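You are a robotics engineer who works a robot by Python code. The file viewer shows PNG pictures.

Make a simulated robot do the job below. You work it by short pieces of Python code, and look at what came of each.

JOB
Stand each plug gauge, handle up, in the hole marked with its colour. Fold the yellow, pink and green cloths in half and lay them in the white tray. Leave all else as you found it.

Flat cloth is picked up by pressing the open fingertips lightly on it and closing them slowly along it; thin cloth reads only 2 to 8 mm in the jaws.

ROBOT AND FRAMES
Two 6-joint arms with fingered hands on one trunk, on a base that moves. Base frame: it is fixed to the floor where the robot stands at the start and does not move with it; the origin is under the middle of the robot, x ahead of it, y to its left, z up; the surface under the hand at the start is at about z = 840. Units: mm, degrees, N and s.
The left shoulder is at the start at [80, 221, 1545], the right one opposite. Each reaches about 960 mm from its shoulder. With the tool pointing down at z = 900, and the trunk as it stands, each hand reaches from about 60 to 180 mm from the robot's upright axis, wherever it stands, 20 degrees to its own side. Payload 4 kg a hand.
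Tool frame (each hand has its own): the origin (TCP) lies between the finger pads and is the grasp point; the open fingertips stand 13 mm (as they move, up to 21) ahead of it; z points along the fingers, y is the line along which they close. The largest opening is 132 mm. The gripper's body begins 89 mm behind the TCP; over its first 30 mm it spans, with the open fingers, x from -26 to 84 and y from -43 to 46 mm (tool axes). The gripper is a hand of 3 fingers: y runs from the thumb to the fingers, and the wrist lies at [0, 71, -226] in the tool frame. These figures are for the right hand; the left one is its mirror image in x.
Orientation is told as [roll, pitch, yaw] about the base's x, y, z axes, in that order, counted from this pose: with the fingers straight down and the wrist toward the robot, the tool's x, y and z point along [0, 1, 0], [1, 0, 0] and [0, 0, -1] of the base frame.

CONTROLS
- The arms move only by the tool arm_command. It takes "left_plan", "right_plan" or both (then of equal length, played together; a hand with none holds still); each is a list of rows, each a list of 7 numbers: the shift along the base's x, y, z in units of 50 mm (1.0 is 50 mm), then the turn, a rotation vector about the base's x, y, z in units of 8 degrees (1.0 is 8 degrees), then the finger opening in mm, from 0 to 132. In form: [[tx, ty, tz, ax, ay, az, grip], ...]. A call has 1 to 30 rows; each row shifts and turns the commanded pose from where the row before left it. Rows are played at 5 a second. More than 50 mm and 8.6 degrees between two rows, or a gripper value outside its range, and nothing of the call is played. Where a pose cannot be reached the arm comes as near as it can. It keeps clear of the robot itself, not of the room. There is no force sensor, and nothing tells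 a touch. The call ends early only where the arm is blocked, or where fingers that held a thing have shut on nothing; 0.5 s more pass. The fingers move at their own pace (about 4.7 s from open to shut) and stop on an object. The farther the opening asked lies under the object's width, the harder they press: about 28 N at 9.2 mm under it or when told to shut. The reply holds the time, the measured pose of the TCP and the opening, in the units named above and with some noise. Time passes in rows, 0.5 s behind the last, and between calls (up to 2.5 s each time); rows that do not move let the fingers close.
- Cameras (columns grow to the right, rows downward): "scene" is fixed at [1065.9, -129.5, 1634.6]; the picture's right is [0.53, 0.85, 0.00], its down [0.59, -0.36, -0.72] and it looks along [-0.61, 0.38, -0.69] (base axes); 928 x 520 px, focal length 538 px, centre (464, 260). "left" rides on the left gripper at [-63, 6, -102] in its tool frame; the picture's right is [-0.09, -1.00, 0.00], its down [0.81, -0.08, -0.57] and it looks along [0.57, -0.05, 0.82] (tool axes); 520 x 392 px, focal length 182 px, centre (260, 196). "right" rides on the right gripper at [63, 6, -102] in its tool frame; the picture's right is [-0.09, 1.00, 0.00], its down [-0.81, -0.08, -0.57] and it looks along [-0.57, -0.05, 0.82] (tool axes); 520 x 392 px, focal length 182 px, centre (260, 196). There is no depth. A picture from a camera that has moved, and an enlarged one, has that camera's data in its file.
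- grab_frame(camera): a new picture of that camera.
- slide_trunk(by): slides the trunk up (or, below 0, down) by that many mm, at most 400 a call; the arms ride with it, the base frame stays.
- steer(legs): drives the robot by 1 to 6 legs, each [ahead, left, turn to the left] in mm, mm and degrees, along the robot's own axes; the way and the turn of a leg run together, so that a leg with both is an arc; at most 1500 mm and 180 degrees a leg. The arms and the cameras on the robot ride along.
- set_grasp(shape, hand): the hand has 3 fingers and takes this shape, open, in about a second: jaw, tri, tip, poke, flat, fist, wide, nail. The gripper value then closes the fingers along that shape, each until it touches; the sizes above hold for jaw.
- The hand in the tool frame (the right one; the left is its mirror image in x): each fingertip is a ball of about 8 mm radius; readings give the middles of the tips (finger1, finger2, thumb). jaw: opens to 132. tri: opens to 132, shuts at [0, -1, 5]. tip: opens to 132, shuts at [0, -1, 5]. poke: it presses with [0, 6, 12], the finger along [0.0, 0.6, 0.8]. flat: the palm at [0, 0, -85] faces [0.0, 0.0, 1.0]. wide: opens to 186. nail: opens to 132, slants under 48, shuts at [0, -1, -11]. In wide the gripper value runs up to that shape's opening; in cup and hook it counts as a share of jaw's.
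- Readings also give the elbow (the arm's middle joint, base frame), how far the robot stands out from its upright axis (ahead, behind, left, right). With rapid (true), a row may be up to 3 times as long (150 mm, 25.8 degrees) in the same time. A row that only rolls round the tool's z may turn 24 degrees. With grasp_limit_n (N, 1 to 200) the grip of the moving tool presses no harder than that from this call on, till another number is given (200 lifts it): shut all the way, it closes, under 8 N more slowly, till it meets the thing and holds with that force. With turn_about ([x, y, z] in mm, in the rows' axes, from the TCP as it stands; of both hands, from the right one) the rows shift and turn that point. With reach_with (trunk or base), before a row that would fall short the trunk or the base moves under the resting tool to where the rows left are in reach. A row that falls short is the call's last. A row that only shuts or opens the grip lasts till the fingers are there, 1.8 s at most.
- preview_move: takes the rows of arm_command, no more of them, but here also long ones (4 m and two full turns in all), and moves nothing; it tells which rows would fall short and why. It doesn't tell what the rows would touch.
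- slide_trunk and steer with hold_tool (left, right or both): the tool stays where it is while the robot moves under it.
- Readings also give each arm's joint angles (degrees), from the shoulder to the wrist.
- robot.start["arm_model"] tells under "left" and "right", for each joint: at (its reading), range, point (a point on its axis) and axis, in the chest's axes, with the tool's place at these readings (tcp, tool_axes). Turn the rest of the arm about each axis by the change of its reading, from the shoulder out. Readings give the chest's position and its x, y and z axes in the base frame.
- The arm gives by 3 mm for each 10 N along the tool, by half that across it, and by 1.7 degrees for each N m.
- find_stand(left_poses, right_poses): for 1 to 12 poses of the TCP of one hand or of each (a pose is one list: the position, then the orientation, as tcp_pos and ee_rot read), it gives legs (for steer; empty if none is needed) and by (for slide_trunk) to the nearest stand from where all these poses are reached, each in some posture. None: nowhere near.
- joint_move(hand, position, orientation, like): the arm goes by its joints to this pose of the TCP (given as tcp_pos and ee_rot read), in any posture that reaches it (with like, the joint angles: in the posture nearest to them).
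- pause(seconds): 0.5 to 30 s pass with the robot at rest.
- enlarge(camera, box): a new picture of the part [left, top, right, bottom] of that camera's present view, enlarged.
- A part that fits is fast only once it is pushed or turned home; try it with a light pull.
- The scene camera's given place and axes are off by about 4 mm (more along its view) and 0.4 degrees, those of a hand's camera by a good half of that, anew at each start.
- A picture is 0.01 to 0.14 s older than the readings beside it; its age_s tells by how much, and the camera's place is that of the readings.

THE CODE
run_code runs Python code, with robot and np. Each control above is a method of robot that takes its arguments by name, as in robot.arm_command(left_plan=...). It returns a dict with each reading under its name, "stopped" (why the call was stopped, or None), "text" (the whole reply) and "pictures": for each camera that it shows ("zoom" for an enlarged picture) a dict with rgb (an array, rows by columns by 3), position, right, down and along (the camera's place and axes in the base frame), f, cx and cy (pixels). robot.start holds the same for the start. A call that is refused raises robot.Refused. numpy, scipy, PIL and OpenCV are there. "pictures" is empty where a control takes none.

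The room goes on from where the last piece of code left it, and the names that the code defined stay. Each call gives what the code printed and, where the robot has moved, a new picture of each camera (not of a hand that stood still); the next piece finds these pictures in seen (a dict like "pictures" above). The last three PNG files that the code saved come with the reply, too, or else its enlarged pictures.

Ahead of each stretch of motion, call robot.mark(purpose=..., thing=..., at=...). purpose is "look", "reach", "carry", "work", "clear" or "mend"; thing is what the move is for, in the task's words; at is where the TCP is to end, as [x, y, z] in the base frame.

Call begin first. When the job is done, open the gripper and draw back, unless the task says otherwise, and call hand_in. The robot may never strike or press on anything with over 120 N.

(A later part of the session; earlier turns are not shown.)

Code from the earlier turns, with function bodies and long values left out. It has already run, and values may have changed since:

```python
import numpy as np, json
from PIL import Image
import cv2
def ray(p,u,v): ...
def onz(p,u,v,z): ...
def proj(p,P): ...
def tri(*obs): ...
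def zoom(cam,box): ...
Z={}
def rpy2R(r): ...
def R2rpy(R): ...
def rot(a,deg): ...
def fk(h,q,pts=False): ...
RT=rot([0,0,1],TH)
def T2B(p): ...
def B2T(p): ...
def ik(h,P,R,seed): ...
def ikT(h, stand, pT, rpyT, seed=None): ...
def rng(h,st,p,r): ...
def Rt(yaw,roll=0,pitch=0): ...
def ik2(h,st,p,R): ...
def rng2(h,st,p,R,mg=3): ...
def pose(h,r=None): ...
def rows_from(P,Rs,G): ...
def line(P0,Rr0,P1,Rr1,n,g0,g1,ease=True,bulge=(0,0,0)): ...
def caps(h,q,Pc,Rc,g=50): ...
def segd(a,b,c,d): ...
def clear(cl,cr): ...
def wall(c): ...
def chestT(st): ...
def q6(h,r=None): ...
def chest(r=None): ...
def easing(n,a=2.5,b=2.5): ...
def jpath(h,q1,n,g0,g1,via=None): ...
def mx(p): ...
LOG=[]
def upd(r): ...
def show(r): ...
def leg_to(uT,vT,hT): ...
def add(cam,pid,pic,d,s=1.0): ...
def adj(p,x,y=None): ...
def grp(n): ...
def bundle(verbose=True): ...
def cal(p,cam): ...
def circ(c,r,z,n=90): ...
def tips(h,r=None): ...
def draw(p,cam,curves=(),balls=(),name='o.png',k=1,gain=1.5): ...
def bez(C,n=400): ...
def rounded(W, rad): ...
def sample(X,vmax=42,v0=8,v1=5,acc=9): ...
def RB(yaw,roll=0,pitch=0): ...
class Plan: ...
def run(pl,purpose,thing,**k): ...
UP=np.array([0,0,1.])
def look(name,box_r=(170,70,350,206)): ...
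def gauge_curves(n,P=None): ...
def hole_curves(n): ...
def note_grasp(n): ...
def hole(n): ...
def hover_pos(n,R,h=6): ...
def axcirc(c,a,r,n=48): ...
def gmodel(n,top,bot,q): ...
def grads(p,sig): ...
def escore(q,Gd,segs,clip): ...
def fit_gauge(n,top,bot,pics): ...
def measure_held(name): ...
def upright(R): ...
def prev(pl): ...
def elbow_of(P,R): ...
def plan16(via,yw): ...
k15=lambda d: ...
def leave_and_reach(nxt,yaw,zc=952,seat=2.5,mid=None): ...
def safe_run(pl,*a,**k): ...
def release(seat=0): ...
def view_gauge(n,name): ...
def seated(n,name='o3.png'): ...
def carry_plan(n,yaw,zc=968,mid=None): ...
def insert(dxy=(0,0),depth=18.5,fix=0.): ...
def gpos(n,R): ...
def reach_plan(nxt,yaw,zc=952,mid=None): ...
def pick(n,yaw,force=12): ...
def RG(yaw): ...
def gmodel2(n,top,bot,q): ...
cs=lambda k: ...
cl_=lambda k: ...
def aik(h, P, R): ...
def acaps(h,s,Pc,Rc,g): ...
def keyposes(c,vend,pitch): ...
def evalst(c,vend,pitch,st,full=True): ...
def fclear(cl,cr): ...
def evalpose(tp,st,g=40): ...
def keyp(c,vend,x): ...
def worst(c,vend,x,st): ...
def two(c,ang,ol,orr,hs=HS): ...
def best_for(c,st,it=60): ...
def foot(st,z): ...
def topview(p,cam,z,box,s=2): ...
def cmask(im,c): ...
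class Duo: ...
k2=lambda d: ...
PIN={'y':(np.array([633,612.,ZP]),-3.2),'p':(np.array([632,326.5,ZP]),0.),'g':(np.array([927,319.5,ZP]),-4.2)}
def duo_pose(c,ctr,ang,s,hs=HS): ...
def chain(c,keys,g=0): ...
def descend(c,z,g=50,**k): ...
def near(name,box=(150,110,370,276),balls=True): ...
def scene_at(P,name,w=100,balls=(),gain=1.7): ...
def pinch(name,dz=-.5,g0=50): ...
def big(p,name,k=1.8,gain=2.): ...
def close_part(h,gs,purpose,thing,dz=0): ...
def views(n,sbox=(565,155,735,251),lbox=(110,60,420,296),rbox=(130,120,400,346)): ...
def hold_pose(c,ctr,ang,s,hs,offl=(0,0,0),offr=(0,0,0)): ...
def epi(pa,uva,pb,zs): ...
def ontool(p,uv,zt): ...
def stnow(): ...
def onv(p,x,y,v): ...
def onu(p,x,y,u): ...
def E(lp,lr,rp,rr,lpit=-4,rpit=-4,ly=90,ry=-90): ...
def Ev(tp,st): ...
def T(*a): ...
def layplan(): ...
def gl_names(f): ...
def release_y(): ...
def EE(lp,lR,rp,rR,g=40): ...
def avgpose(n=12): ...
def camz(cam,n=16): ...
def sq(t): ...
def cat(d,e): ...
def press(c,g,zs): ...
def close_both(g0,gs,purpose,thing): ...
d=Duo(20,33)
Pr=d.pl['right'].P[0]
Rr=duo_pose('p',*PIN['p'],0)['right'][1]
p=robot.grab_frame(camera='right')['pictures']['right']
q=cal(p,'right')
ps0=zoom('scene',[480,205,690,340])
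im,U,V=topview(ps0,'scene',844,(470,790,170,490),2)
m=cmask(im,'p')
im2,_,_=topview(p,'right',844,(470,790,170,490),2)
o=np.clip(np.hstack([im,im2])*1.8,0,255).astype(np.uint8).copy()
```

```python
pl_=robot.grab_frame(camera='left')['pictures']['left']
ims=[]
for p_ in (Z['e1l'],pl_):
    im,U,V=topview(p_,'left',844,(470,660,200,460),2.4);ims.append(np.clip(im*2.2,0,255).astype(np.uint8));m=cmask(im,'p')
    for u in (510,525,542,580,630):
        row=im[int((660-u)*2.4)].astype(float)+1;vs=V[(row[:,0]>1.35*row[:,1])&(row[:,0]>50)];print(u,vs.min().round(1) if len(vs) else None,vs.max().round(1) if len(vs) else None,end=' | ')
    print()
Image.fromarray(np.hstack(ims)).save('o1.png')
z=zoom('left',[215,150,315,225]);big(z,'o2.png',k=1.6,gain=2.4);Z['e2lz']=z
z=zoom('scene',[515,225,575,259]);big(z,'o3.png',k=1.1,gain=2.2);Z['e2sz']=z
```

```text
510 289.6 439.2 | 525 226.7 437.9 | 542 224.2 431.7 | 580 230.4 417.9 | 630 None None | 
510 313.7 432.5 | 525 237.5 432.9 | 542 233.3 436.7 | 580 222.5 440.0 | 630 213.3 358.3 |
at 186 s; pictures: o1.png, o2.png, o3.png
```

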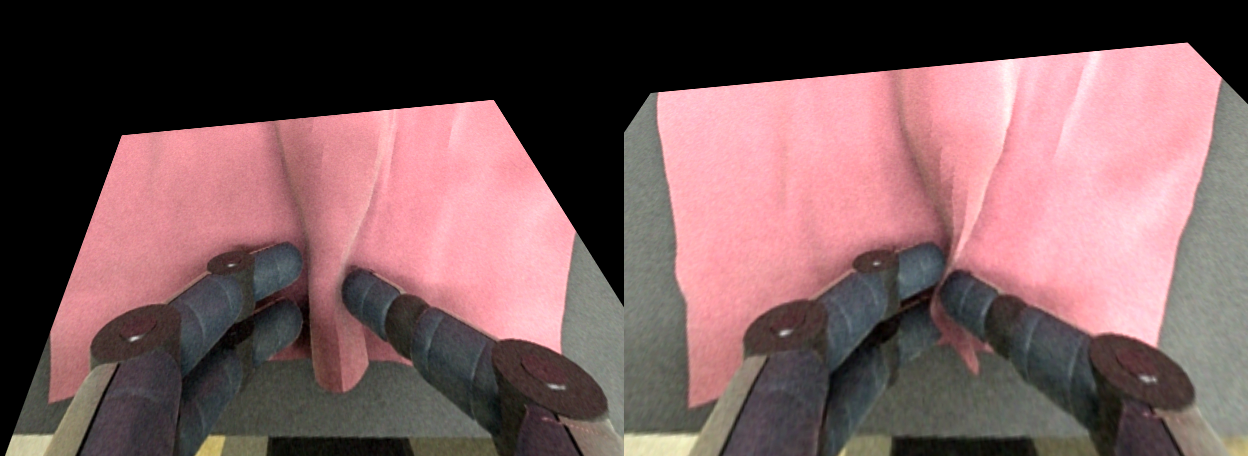

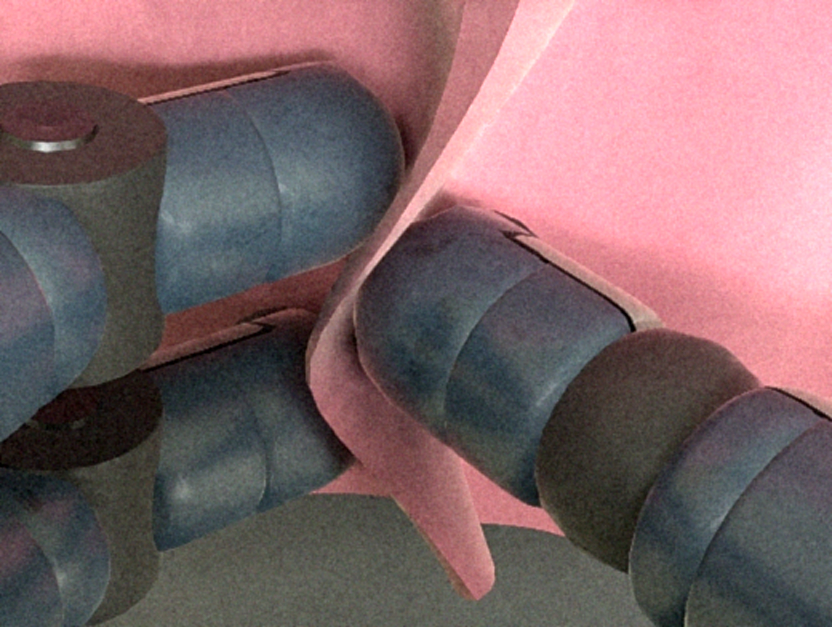

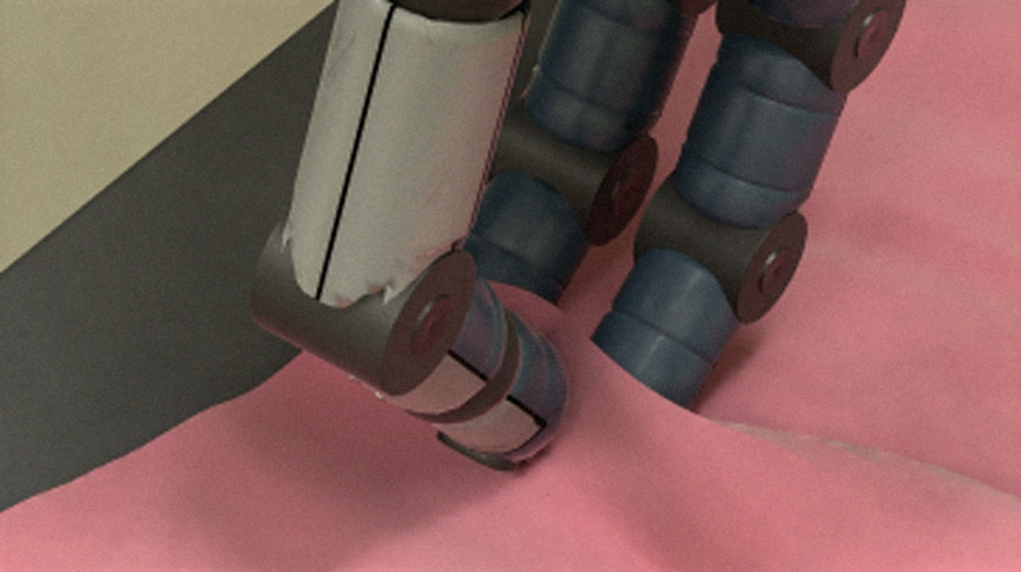

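```python
def rtilt(yaw,t): return RB(yaw)@rot([1,0,0],t)
d=Duo(3,54);Pl,Rl=d.pl['left'].P[0],d.pl['left'].R[0]
for v,z,g in [(330,858.5,54),(332,857,54),(332,854.5,54),(332,852.4,54),(332,852.4,54),(332,852.4,50),(332,852.4,46),(332,852.4,42),(332,852.4,38),(332,852.4,34)]:
    d.add('left',Pl,Rl,3);d.add('right',T(721,v,z),rtilt(-90,-.6),g)
r=d.run('reach','pink cloth')
views('e3',(480,205,690,323),(110,60,420,296),(40,60,480,392))
```

```text
reach pink cloth t 188.8 stop None chest [283.1, 445.2, 1514.9]
  left T [542.3 326.3 853.9] err [-0.2 -0.   0. ] [0. 0. 0.] w 6.2 [[-10.9, 8.2, 4.2], [12.3, 7.2, 3.8], [-0.1, -5.3, 1.1]]
  right T [721.2 332.5 853.4] err [0.2 0.5 1. ] [ 0.  -0.1 -0.3] w 23.5 [[12.2, 16.7, 3.4], [-12.1, 19.3, 4.2], [-0.1, -14.8, 1.7]]
at 189 s; pictures: scene, right, o1.png, o2.png, o3.png
```

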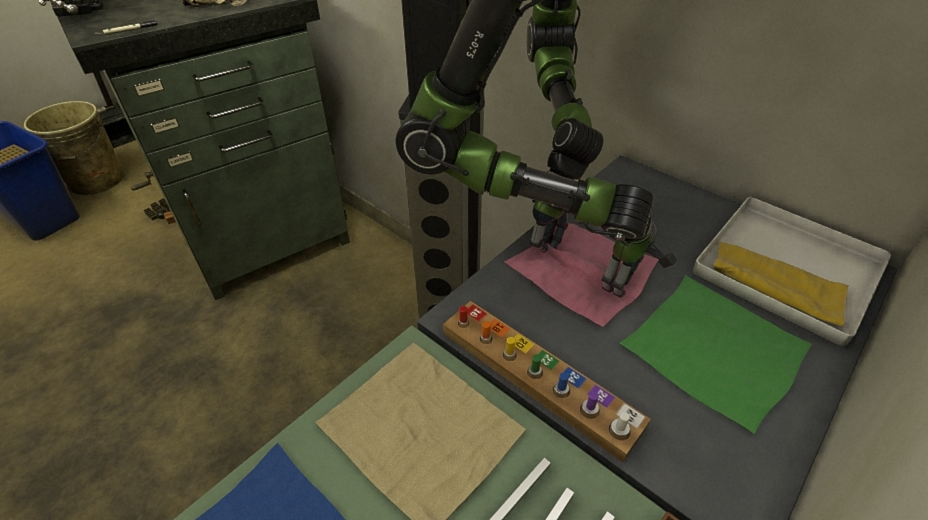

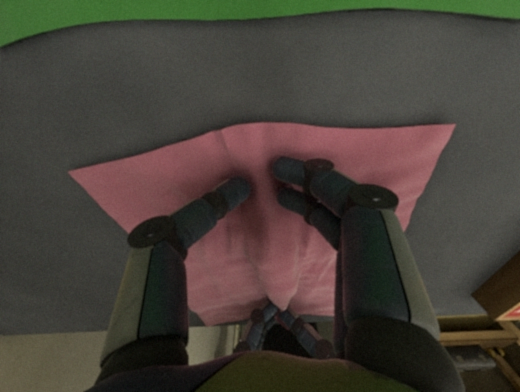

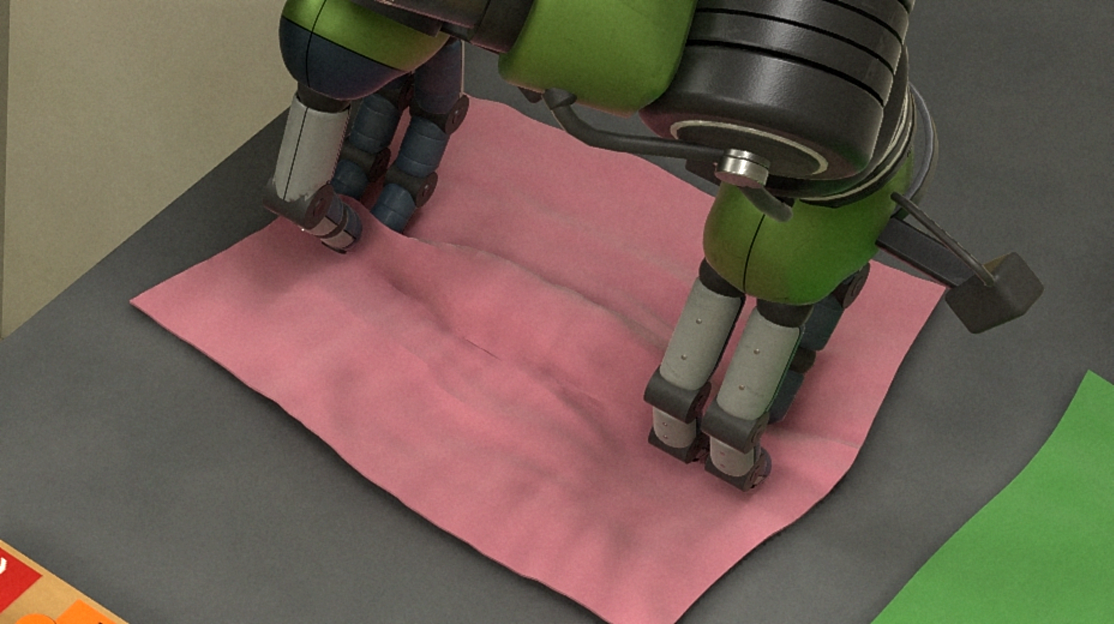

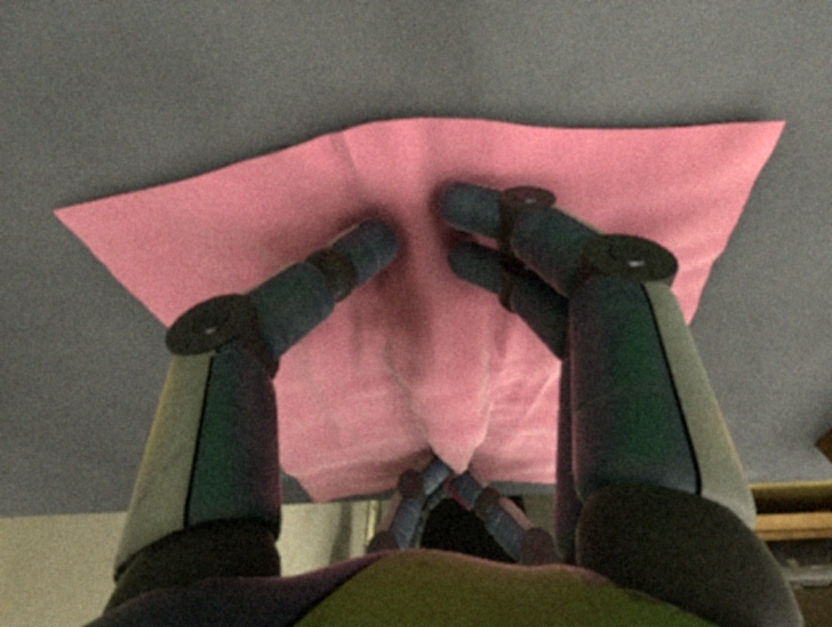

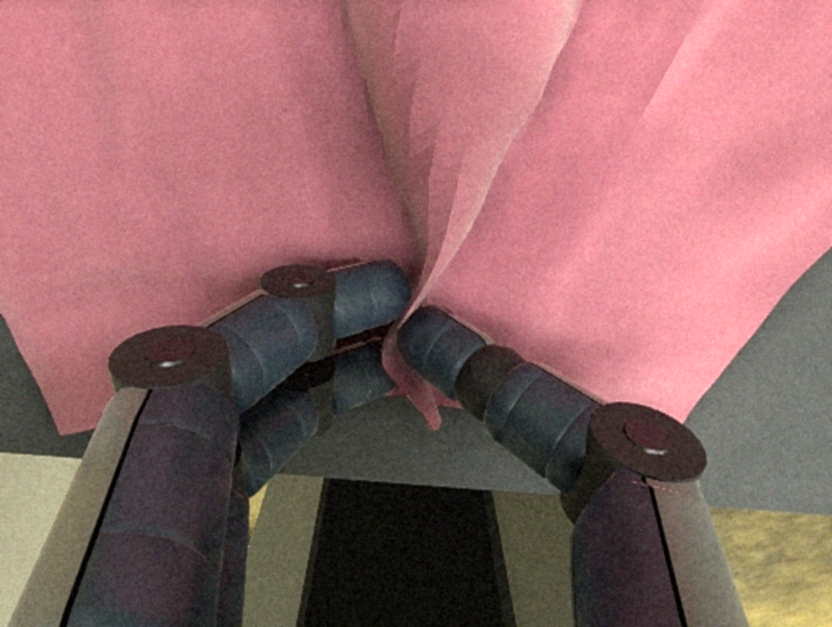

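```python
def corners_r(box=(40,60,480,392)):
    p=zoom('right',list(box));im,U,V=topview(p,'right',844,(690,790,170,490),3);m=cmask(im,'p')
    for u in (700,715,730,738):
        vs=V[m[int((790-u)*3)]];print(u,vs.min().round(1),vs.max().round(1),'w',(vs.max()-vs.min()).round(1),'mid',((vs.min()+vs.max())/2).round(1))
    return p
p=robot.grab_frame(camera='right')['pictures']['right'];q=cal(p,'right')
print(B2T(onz(q,68.5,171.5,844)).round(1),B2T(onz(q,456,124,844)).round(1))
z=zoom('right',[190,105,330,210]);big(z,'o1.png',k=1.8,gain=1.6);Z['e3rz']=z
z=zoom('scene',[590,265,660,304]);big(z,'o2.png',k=1.1,gain=2.0);Z['e3sz']=z
```

```text
[741.9 460.5 844. ] [748.6 215.6 844. ]
at 189 s; pictures: o1.png, o2.png
```

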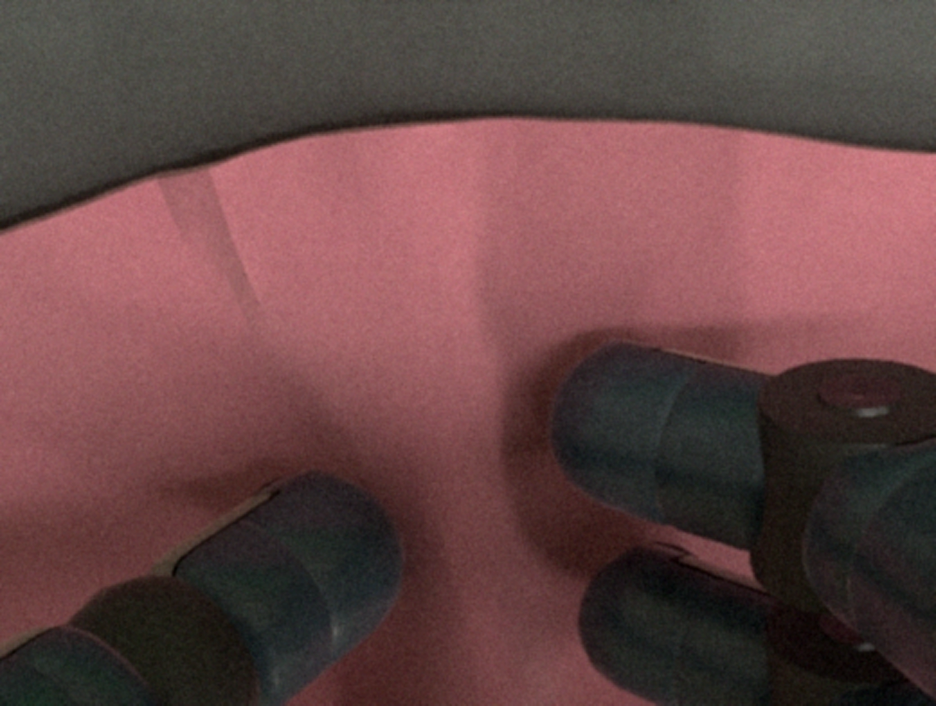

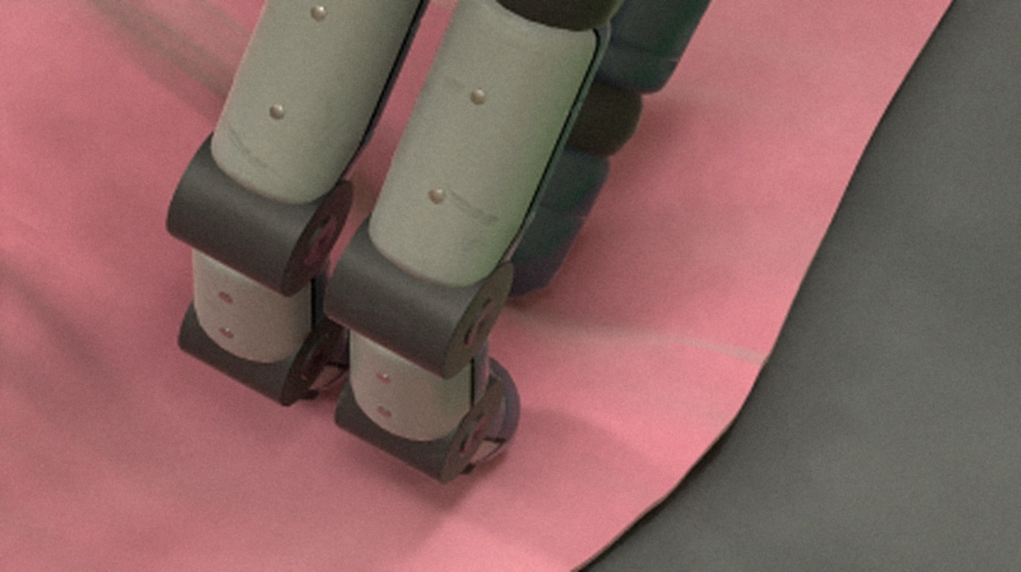

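```python
print(len(LOG),type(LOG[-1]));
for r_ in LOG:
    if isinstance(r_,dict) and 'time_s' in r_ and r_['time_s']>105:
        s=f"{r_['time_s']:6.1f} "
        for h in('left','right'):
            P_,R_=pose(h,r_);Rt_=RT.T@R_
            s+=f"{h[0]} {B2T(P_).round(1)} ty {np.degrees(np.arcsin(Rt_[2,1])):5.1f} tx {np.degrees(np.arcsin(Rt_[2,0])):5.1f} w {r_[h+'_gripper_width']:5.1f} {[(t[1],t[2]) for t in r_[h+'_fingertips']]} | "
        print(s)
```

```text
75 <class 'dict'>
 106.2 l [543.3 616.9 854. ] ty   1.0 tx  -0.3 w   4.6 [(2.8, 2.3), (6.5, 2.9), (1.1, -2.2)] | r [723.  608.2 853.9] ty   1.2 tx   0.0 w   0.0 [(4.1, 4.7), (4.8, 4.1), (-2.5, 2.0)] | 
 107.4 l [543.2 616.3 871.4] ty   0.9 tx  -0.3 w   2.8 [(2.8, 2.3), (3.3, 1.9), (1.1, -2.2)] | r [723.1 606.7 871.5] ty   1.3 tx   0.0 w   0.0 [(2.3, 5.1), (1.3, 4.7), (-0.3, 2.4)] | 
 110.9 l [542.8 615.8 871.5] ty   1.0 tx  -0.3 w   1.8 [(2.8, 2.3), (4.1, 3.0), (2.0, -1.7)] | r [712.7 589.9 855. ] ty   0.4 tx  -0.1 w  46.0 [(31.9, 6.0), (31.6, 5.7), (-32.7, 3.6)] | 
 113.1 l [543.1 616.2 871.5] ty   0.9 tx  -0.2 w   1.8 [(2.8, 2.3), (4.1, 3.0), (2.0, -1.7)] | r [712.7 589.9 853. ] ty   0.2 tx  -0.1 w  14.7 [(11.8, 3.3), (10.5, 2.1), (-10.9, 2.1)] | 
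 115.7 l [543.  616.  871.5] ty   0.9 tx  -0.3 w   1.8 [(2.8, 2.3), (4.1, 3.0), (2.0, -1.7)] | r [712.9 590.1 853.4] ty   0.3 tx  -0.1 w   5.8 [(7.5, 3.7), (7.6, 4.4), (-5.1, 0.2)] | 
 117.4 l [543.2 616.5 891.4] ty   0.6 tx   0.0 w  35.2 [(24.9, 5.0), (25.9, 5.5), (-26.6, 4.4)] | r [713.  590.3 854.3] ty   0.2 tx  -0.1 w   2.3 [(8.2, 5.4), (7.5, 4.8), (-6.9, 2.8)] | 
 119.7 l [549.4 610.  921. ] ty   0.6 tx   0.1 w  45.3 [(30.6, 5.3), (31.0, 4.9), (-31.0, 3.6)] | r [717.6 597.9 936.7] ty   0.2 tx  -0.1 w   1.8 [(9.2, 4.8), (8.7, 5.2), (-7.8, 4.0)] | 
 122.0 l [556.6 609.9 855. ] ty   0.0 tx  -0.2 w  29.4 [(23.5, 4.4), (22.5, 5.3), (-22.6, 3.8)] | r [711.7 598.2 905.6] ty   0.2 tx  -0.1 w   1.8 [(9.2, 4.8), (8.7, 5.2), (-7.8, 4.0)] | 
 123.9 l [556.8 610.5 853.2] ty   0.1 tx  -0.1 w  37.3 [(22.0, 1.6), (20.2, 1.6), (-18.7, -0.2)] | r [712.  598.6 905.4] ty   0.3 tx  -0.1 w   1.8 [(9.2, 4.8), (8.7, 5.2), (-7.8, 4.0)] | 
 129.0 l [556.7 610.1 853.4] ty   0.0 tx  -0.1 w   8.3 [(6.5, 3.0), (7.4, 3.7), (-4.4, -0.4)] | r [712.  598.4 905.5] ty   0.3 tx  -0.1 w   1.8 [(9.2, 4.8), (8.7, 5.2), (-7.8, 4.0)] | 
 130.7 l [552.5 609.8 882.7] ty   0.0 tx  -0.1 w   1.8 [(7.6, 4.2), (8.1, 5.3), (-5.5, 2.7)] | r [712.  598.4 905.6] ty   0.3 tx  -0.1 w   1.8 [(9.2, 4.8), (8.7, 5.2), (-7.8, 4.0)] | 
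 133.4 l [ 554.8  613.1 1010.4] ty   9.8 tx  -5.5 w   3.9 [(8.1, 3.8), (9.0, 5.0), (-10.0, 4.3)] | r [728.8 603.1 992. ] ty  -7.1 tx   4.3 w   1.8 [(9.2, 4.8), (8.7, 5.2), (-7.8, 4.0)] | 
 136.2 l [601.  609.9 925.1] ty   0.5 tx  -0.2 w  49.9 [(33.4, 5.0), (33.0, 4.6), (-34.2, 5.1)] | r [760.1 600.7 942.9] ty  -2.3 tx   1.5 w   1.8 [(9.2, 4.8), (8.7, 5.2), (-7.8, 4.0)] | 
 140.1 l [ 644.9  606.5 1009.9] ty   4.8 tx -35.0 w  49.9 [(33.4, 5.0), (33.0, 4.6), (-34.2, 5.1)] | r [ 849.8  601.7 1138.2] ty  -3.1 tx   9.8 w   1.8 [(9.2, 4.8), (8.7, 5.2), (-7.8, 4.0)] | 
 143.0 l [ 738.2  635.6 1014.2] ty   1.0 tx -53.9 w  43.7 [(30.7, 4.9), (29.7, 5.3), (-30.4, 4.1)] | r [ 849.4  601.5 1138.7] ty  -3.1 tx   9.8 w   1.8 [(9.2, 4.8), (8.7, 5.2), (-7.8, 4.0)] | 
 146.1 l [731.6 591.9 987.6] ty -15.9 tx -58.1 w 122.1 [(68.1, 5.7), (68.5, 5.4), (-69.5, 4.9)] | r [ 849.5  601.3 1138.4] ty  -2.9 tx  10.0 w   1.8 [(9.2, 4.8), (8.7, 5.2), (-7.8, 4.0)] | 
 148.9 l [798.6 600.1 964.8] ty -15.9 tx -58.1 w 122.1 [(68.1, 5.7), (68.5, 5.4), (-69.5, 4.9)] | r [ 849.8  601.3 1138.4] ty  -2.9 tx  10.0 w   1.8 [(9.2, 4.8), (8.7, 5.2), (-7.8, 4.0)] | 
 152.0 l [798.7 600.4 964.5] ty -15.9 tx -58.1 w  10.1 [(8.3, 3.0), (8.1, 3.4), (-2.3, -1.4)] | r [ 849.8  601.3 1138.3] ty  -2.9 tx  10.0 w   1.8 [(9.2, 4.8), (8.7, 5.2), (-7.8, 4.0)] | 
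 155.9 l [868.1 698.7 975.8] ty  27.6 tx  -4.1 w   3.0 [(8.5, 4.5), (9.4, 5.1), (-8.9, 4.1)] | r [1046.   699.5 1018. ] ty -22.1 tx   4.1 w   1.8 [(9.2, 4.8), (8.7, 5.2), (-7.8, 4.0)] | 
 157.1 l [868.9 698.6 945.3] ty  27.7 tx  -4.0 w   3.0 [(8.5, 4.5), (9.4, 5.1), (-8.9, 4.1)] | r [1046.   699.4  988. ] ty -22.1 tx   4.1 w   1.8 [(9.2, 4.8), (8.7, 5.2), (-7.8, 4.0)] | 
 161.0 l [879.1 672.1 882.9] ty  50.1 tx  -4.1 w   3.0 [(8.5, 4.5), (9.4, 5.1), (-8.9, 4.1)] | r [1057.3  630.1  873.1] ty -26.6 tx   6.9 w   1.8 [(9.2, 4.8), (8.7, 5.2), (-7.8, 4.0)] | 
 165.4 l [860.  567.6 972.4] ty  33.8 tx  -3.7 w  48.8 [(31.7, 5.4), (32.6, 4.9), (-34.2, 5.3)] | r [1038.2  559.6  969.6] ty -21.8 tx   7.1 w  49.0 [(33.9, 5.1), (33.4, 6.1), (-33.6, 4.1)] | 
 168.7 l [850.2 586.3 924.4] ty   8.0 tx  -5.1 w  21.4 [(18.2, 5.2), (18.4, 4.8), (-18.7, 4.1)] | r [1023.9  617.5  862.7] ty   0.0 tx  -0.1 w  19.6 [(17.5, 5.0), (17.8, 4.8), (-18.6, 4.8)] | 
 170.2 l [850.1 586.2 924.4] ty   8.1 tx  -5.0 w  21.4 [(18.2, 5.2), (18.4, 4.8), (-18.7, 4.1)] | r [1028.9  592.7  861.6] ty   0.5 tx   0.1 w  19.6 [(17.5, 5.0), (17.8, 4.8), (-18.6, 4.8)] | 
 172.1 l [850.2 586.1 924.4] ty   8.1 tx  -5.0 w  21.4 [(18.2, 5.2), (18.4, 4.8), (-18.7, 4.1)] | r [1030.9  536.4  861.3] ty   0.3 tx  -0.2 w  19.6 [(17.5, 5.0), (17.8, 4.8), (-18.6, 4.8)] | 
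 174.3 l [858.  528.3 862.8] ty  -0.4 tx  -0.2 w  19.6 [(18.2, 5.2), (18.4, 4.8), (-18.7, 4.1)] | r [1031.2  535.9  860.3] ty   0.3 tx  -0.2 w  19.6 [(17.5, 5.0), (17.8, 4.8), (-18.6, 4.8)] | 
 178.9 l [541.6 327.  863.6] ty   0.3 tx   0.2 w  51.3 [(33.9, 5.1), (34.3, 4.6), (-35.2, 4.1)] | r [721.2 326.9 863.5] ty   0.2 tx   0.4 w  51.5 [(34.0, 5.3), (34.1, 4.6), (-34.4, 4.3)] | 
 180.0 l [542.3 326.  854.8] ty   0.5 tx  -0.2 w  51.5 [(33.9, 5.1), (34.3, 4.6), (-35.2, 4.1)] | r [722.5 326.5 855. ] ty   0.4 tx   0.2 w  51.8 [(34.0, 5.3), (34.1, 4.6), (-34.4, 4.3)] | 
 183.1 l [542.2 326.  854. ] ty   0.7 tx  -0.2 w  20.0 [(16.5, 4.1), (15.4, 4.4), (-16.2, 2.7)] | r [722.9 326.7 855.2] ty   0.4 tx   0.1 w  33.4 [(25.7, 6.4), (25.9, 5.9), (-24.7, 4.0)] | 
 185.5 l [542.5 326.3 853.9] ty   0.6 tx  -0.2 w   6.2 [(8.2, 4.2), (7.2, 3.8), (-5.3, 1.1)] | r [722.7 326.3 858.7] ty   0.5 tx  -0.0 w  53.6 [(33.6, 5.4), (34.9, 4.5), (-35.8, 3.9)] | 
 188.8 l [542.3 326.3 853.9] ty   0.6 tx  -0.2 w   6.2 [(8.2, 4.2), (7.2, 3.8), (-5.3, 1.1)] | r [721.2 332.5 853.4] ty   0.6 tx   0.1 w  23.5 [(16.7, 3.4), (19.3, 4.2), (-14.8, 1.7)] |
at 189 s; pictures: none, as the robot has not moved
```

```python
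d=Duo(3,34);Pl,Rl=d.pl['left'].P[0],d.pl['left'].R[0]
for dl,v,z,g in [((0,0,1),332.5,857,34),((0,0,3),333,860,38),((0.5,0.5,8),334,861,43),((1.5,1.5,15),335,861,48),((2.5,2.5,22),336,861,52),((3,3,26),336,861,52)]:
    d.add('left',Pl+T(*dl),Rl,3);d.add('right',T(720,v,z),rtilt(-90,-.3),g)
r=d.run('mend','pink cloth')
views('e4',(480,205,690,323),(110,60,420,296),(40,60,480,392))
```

```text
mend pink cloth t 190.7 stop None chest [283.5, 445.5, 1514.9]
  left T [545.7 329.1 879.4] err [ 0.4 -0.2 -0.5] [0. 0. 0.] w 2.5 [[-12.0, 8.5, 4.9], [12.0, 7.8, 5.0], [-0.1, -6.1, 1.7]]
  right T [720.  336.2 859.8] err [-0.   0.2 -1.2] [0.1 0.3 0.3] w 51.5 [[11.7, 33.9, 4.5], [-12.6, 34.2, 5.1], [0.4, -35.0, 3.6]]
at 191 s; pictures: scene, right, left, o1.png, o2.png, o3.png
```

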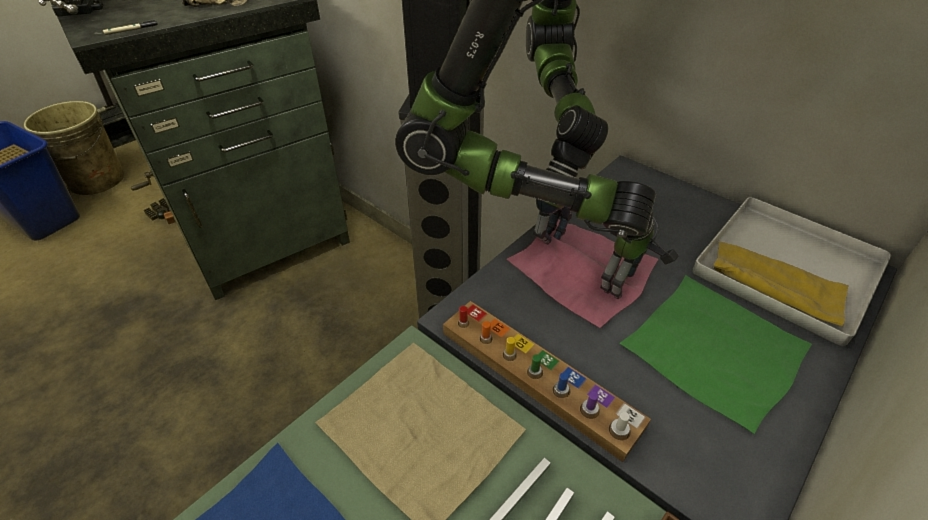

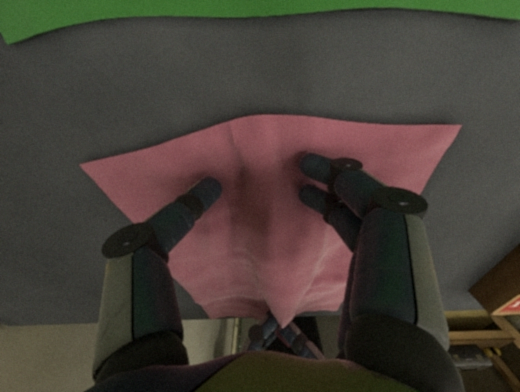

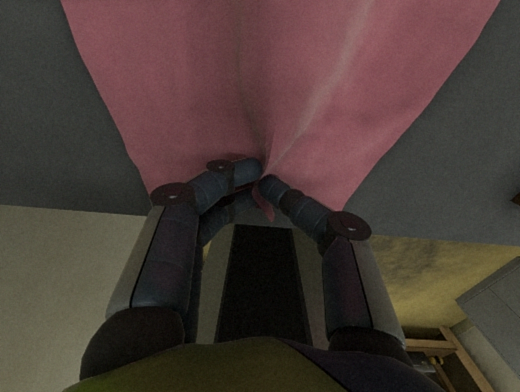

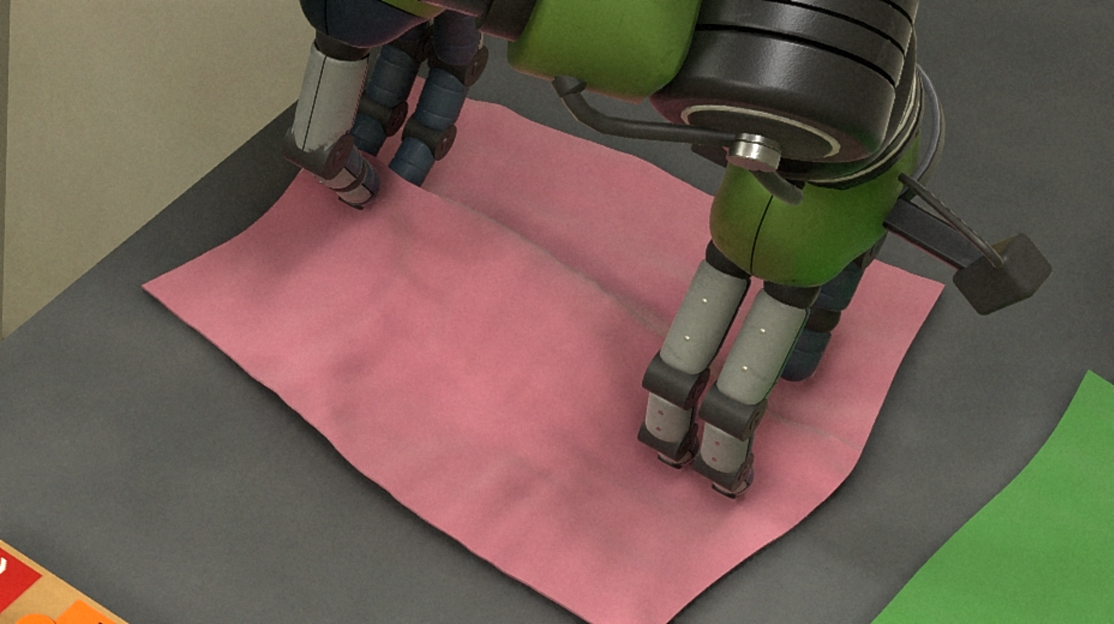

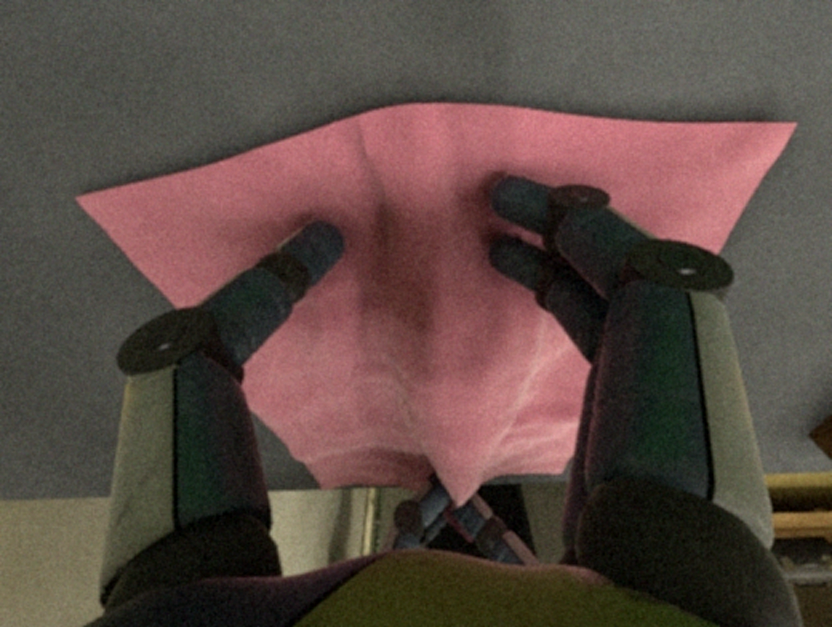

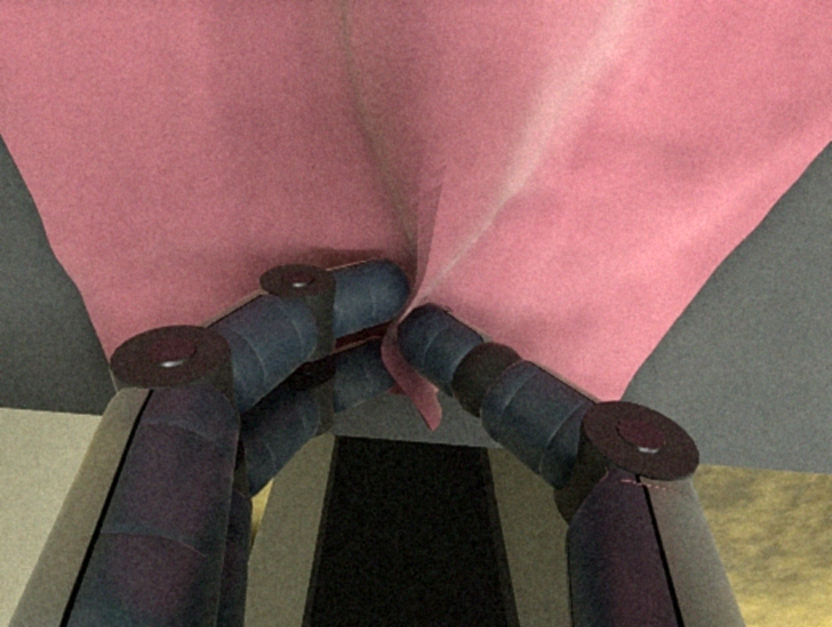

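```python
p=robot.grab_frame(camera='right')['pictures']['right'];q=cal(p,'right')
c1,c2=B2T(onz(q,79.5,165,844)),B2T(onz(q,462.5,125,844));print(c1.round(1),c2.round(1));vm=(c1[1]+c2[1])/2
d=Duo(3,52);Pl,Rl=d.pl['left'].P[0],d.pl['left'].R[0]
for z,g in [(857,52),(854.5,52),(852.8,52),(852.8,52),(852.8,48),(852.8,44),(852.8,40),(852.8,36),(852.8,32),(852.8,28)]:
    d.add('left',Pl,Rl,3);d.add('right',T(720,vm-1.5,z),rtilt(-90,-.35),g)
r=d.run('reach','pink cloth')
views('e5',(480,205,690,323),(110,60,420,296),(40,60,480,392))
```

```text
[740.5 462.1 844. ] [745.4 210.3 844. ]
reach pink cloth t 194.7 stop None chest [283.1, 445.5, 1515.0]
  left T [545.6 329.1 879.4] err [-0.1 -0.1  0. ] [0. 0. 0.] w 3.2 [[-12.0, 8.5, 4.9], [12.0, 7.8, 5.0], [0.5, -8.6, 3.2]]
  right T [720.4 335.2 854.6] err [0.4 0.5 1.8] [-0.1 -0.1 -0.3] w 26.5 [[12.4, 20.7, 4.9], [-12.0, 20.5, 4.3], [0.2, -21.6, 4.1]]
at 195 s; pictures: scene, right, o1.png, o2.png, o3.png
```

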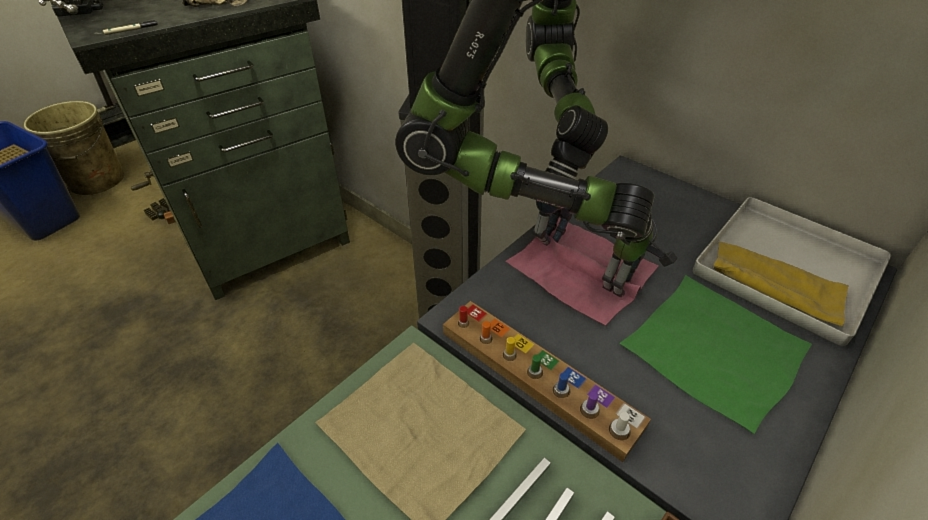

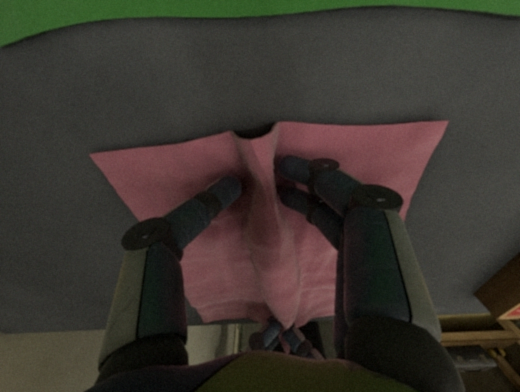

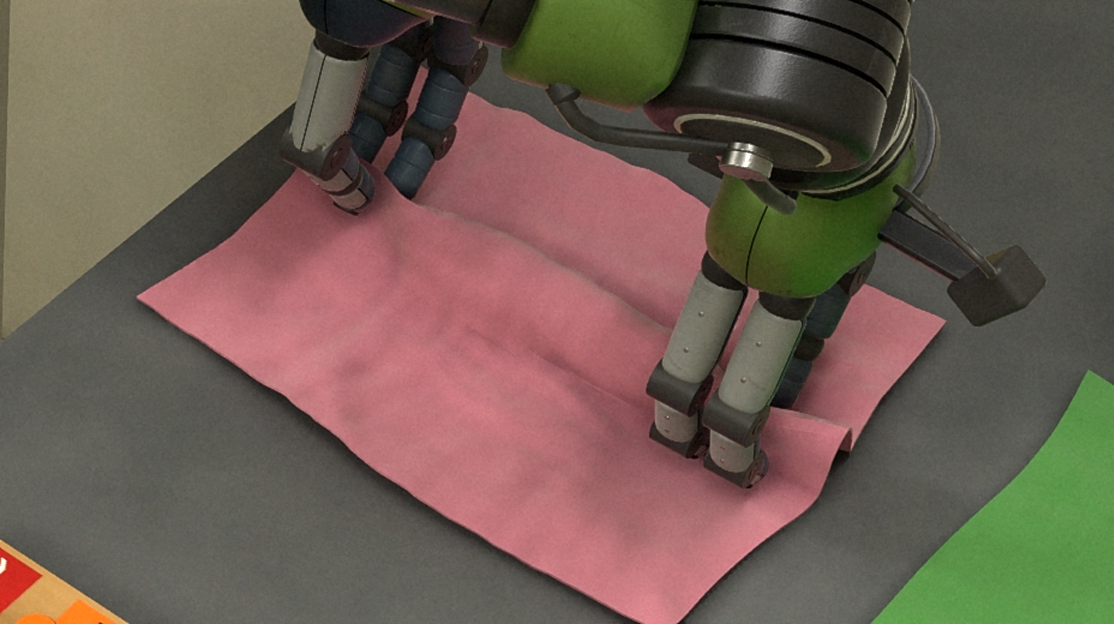

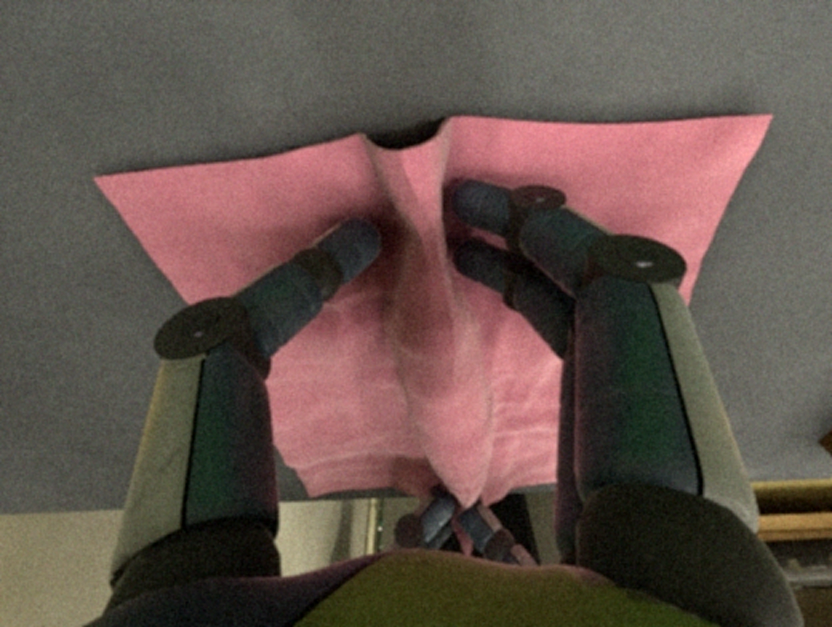

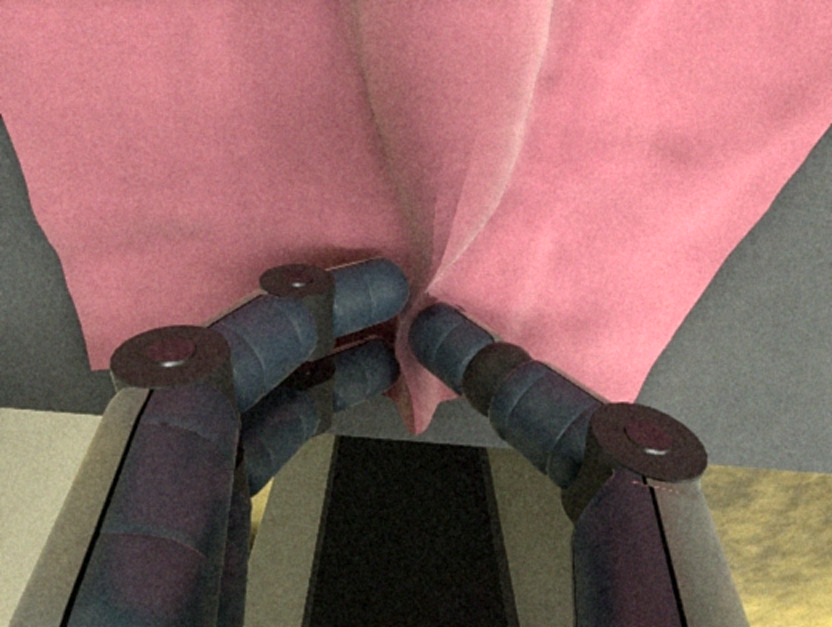

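```python
d=Duo(3,28);Pl,Rl=d.pl['left'].P[0],d.pl['left'].R[0]
for g in (24,20,16,12,9,6,3):
    d.add('left',Pl,Rl,3);d.add('right',d.pl['right'].P[0],d.pl['right'].R[0],g)
r=d.run('reach','pink cloth')
z=zoom('left',[215,150,315,225]);big(z,'o1.png',k=1.5,gain=2.4);Z['e6lz']=z
z=zoom('scene',[515,215,575,249]);big(z,'o2.png',k=1.1,gain=2.2);Z['e6sz']=z
z=zoom('right',[200,115,320,205]);big(z,'o3.png',k=1.5,gain=1.8);Z['e6rz']=z
print(list(Z))
```

```text
reach pink cloth t 197.3 stop None chest [283.4, 445.5, 1514.9]
  left T [545.7 329.  879.4] err [ 0.2 -0.1  0. ] [0. 0. 0.] w 3.2 [[-12.0, 8.5, 4.9], [12.0, 7.8, 5.0], [0.5, -8.6, 3.2]]
  right T [720.1 334.8 853. ] err [-0.2 -0.4 -1.6] [-0.   0.1  0.1] w 6.9 [[11.9, 5.8, 3.0], [-12.4, 7.8, 3.9], [1.0, -6.1, 1.7]]
['a', 'b', 'c', 'r1', 'l1', 'd', 'e', 'f', 'g', 'w1', 'w2', 'tipR0', 'tipL0', 'r2', 'l2', 'l2b', 'r3', 'r3b', 's1', 'l3', 'l3b', 's2', 'tipR2', 'tipL2', 'r4', 'g1s', 'g1r', 'g2s', 'g2r', 'g3s', 'g3r', 'g4s', 'g4r', 'g5s', 'g5r', 'b1s', 'b1r', 'b2s', 'b2r', 'b3s', 'b3r', 'insblues', 'insbluer', 'gr1s', 'gr1r', 'gr2s', 'gr2r', 'gr3s', 'gr3r', 'insgreens', 'insgreenr', 'p2s', 'p2r', 'p3s', 'p3r', 'inspurples', 'inspurpler', 'y2s', 'y2r', 'y3s', 'y3r', 'insyellows', 'insyellowr', 'or1s', 'or1r', 'or2s', 'or2r', 'or3s', 'or3r', 'insoranges', 'insoranger', 'w1s', 'w1r', 'w2s', 'w2r', 'w3s', 'w3r', 'w4s', 'w4r', 'w5s', 'w5r', 'cl_y', 'cl_t', 't1', 't2', 't3', 'all', 'yr', 'yl', 'tipR3', 't1left', 't1right', 'yt', 's_l', 's_r', 'yr2', 't2left', 't2right', 't3left', 't3right', 'yw', 'ywr', 'ywl', 'm_r', 'm_s', 'm_l', 'k_r', 'k_s', 'k_l', 'm2s', 'm2r', 'm2l', 'm3s', 'm3r', 'm3l', 'm4s', 'm4r', 'm4l', 'm5s', 'm5r', 'm5l', 'm6s', 'm6r', 'm6l', 'n_l', 'n_s', 'm7s', 'm7r', 'm7l', 'm8s', 'm8r', 'm8l', 'h_s', 'h_l', 'h_r',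 'c1s', 'c1r', 'c1l', 'd0s', 'd0r', 'd0l', 'd1s', 'd1z', 'd2s', 'd2r', 'd2l', 'd3s', 'd3r', 'd3l', 'd3z', 'd3lz', 'd3rz', 'd3z2', 'd4s', 'd4r', 'd4l', 'd5s', 'd5r', 'd5l', 'd6s', 'd6r', 'd6l', 'd7s', 'd7r', 'd7l', 'pink0', 'e0s', 'e1s', 'e1r', 'e1l', 'e2s', 'e2r', 'e2l', 'e2lz', 'e2sz', 'e3s', 'e3r', 'e3l', 'e3rz', 'e3sz', 'e4s', 'e4r', 'e4l', 'e5s', 'e5r', 'e5l', 'e6lz', 'e6sz', 'e6rz']
at 197 s; pictures: scene, right, o1.png, o2.png, o3.png
```

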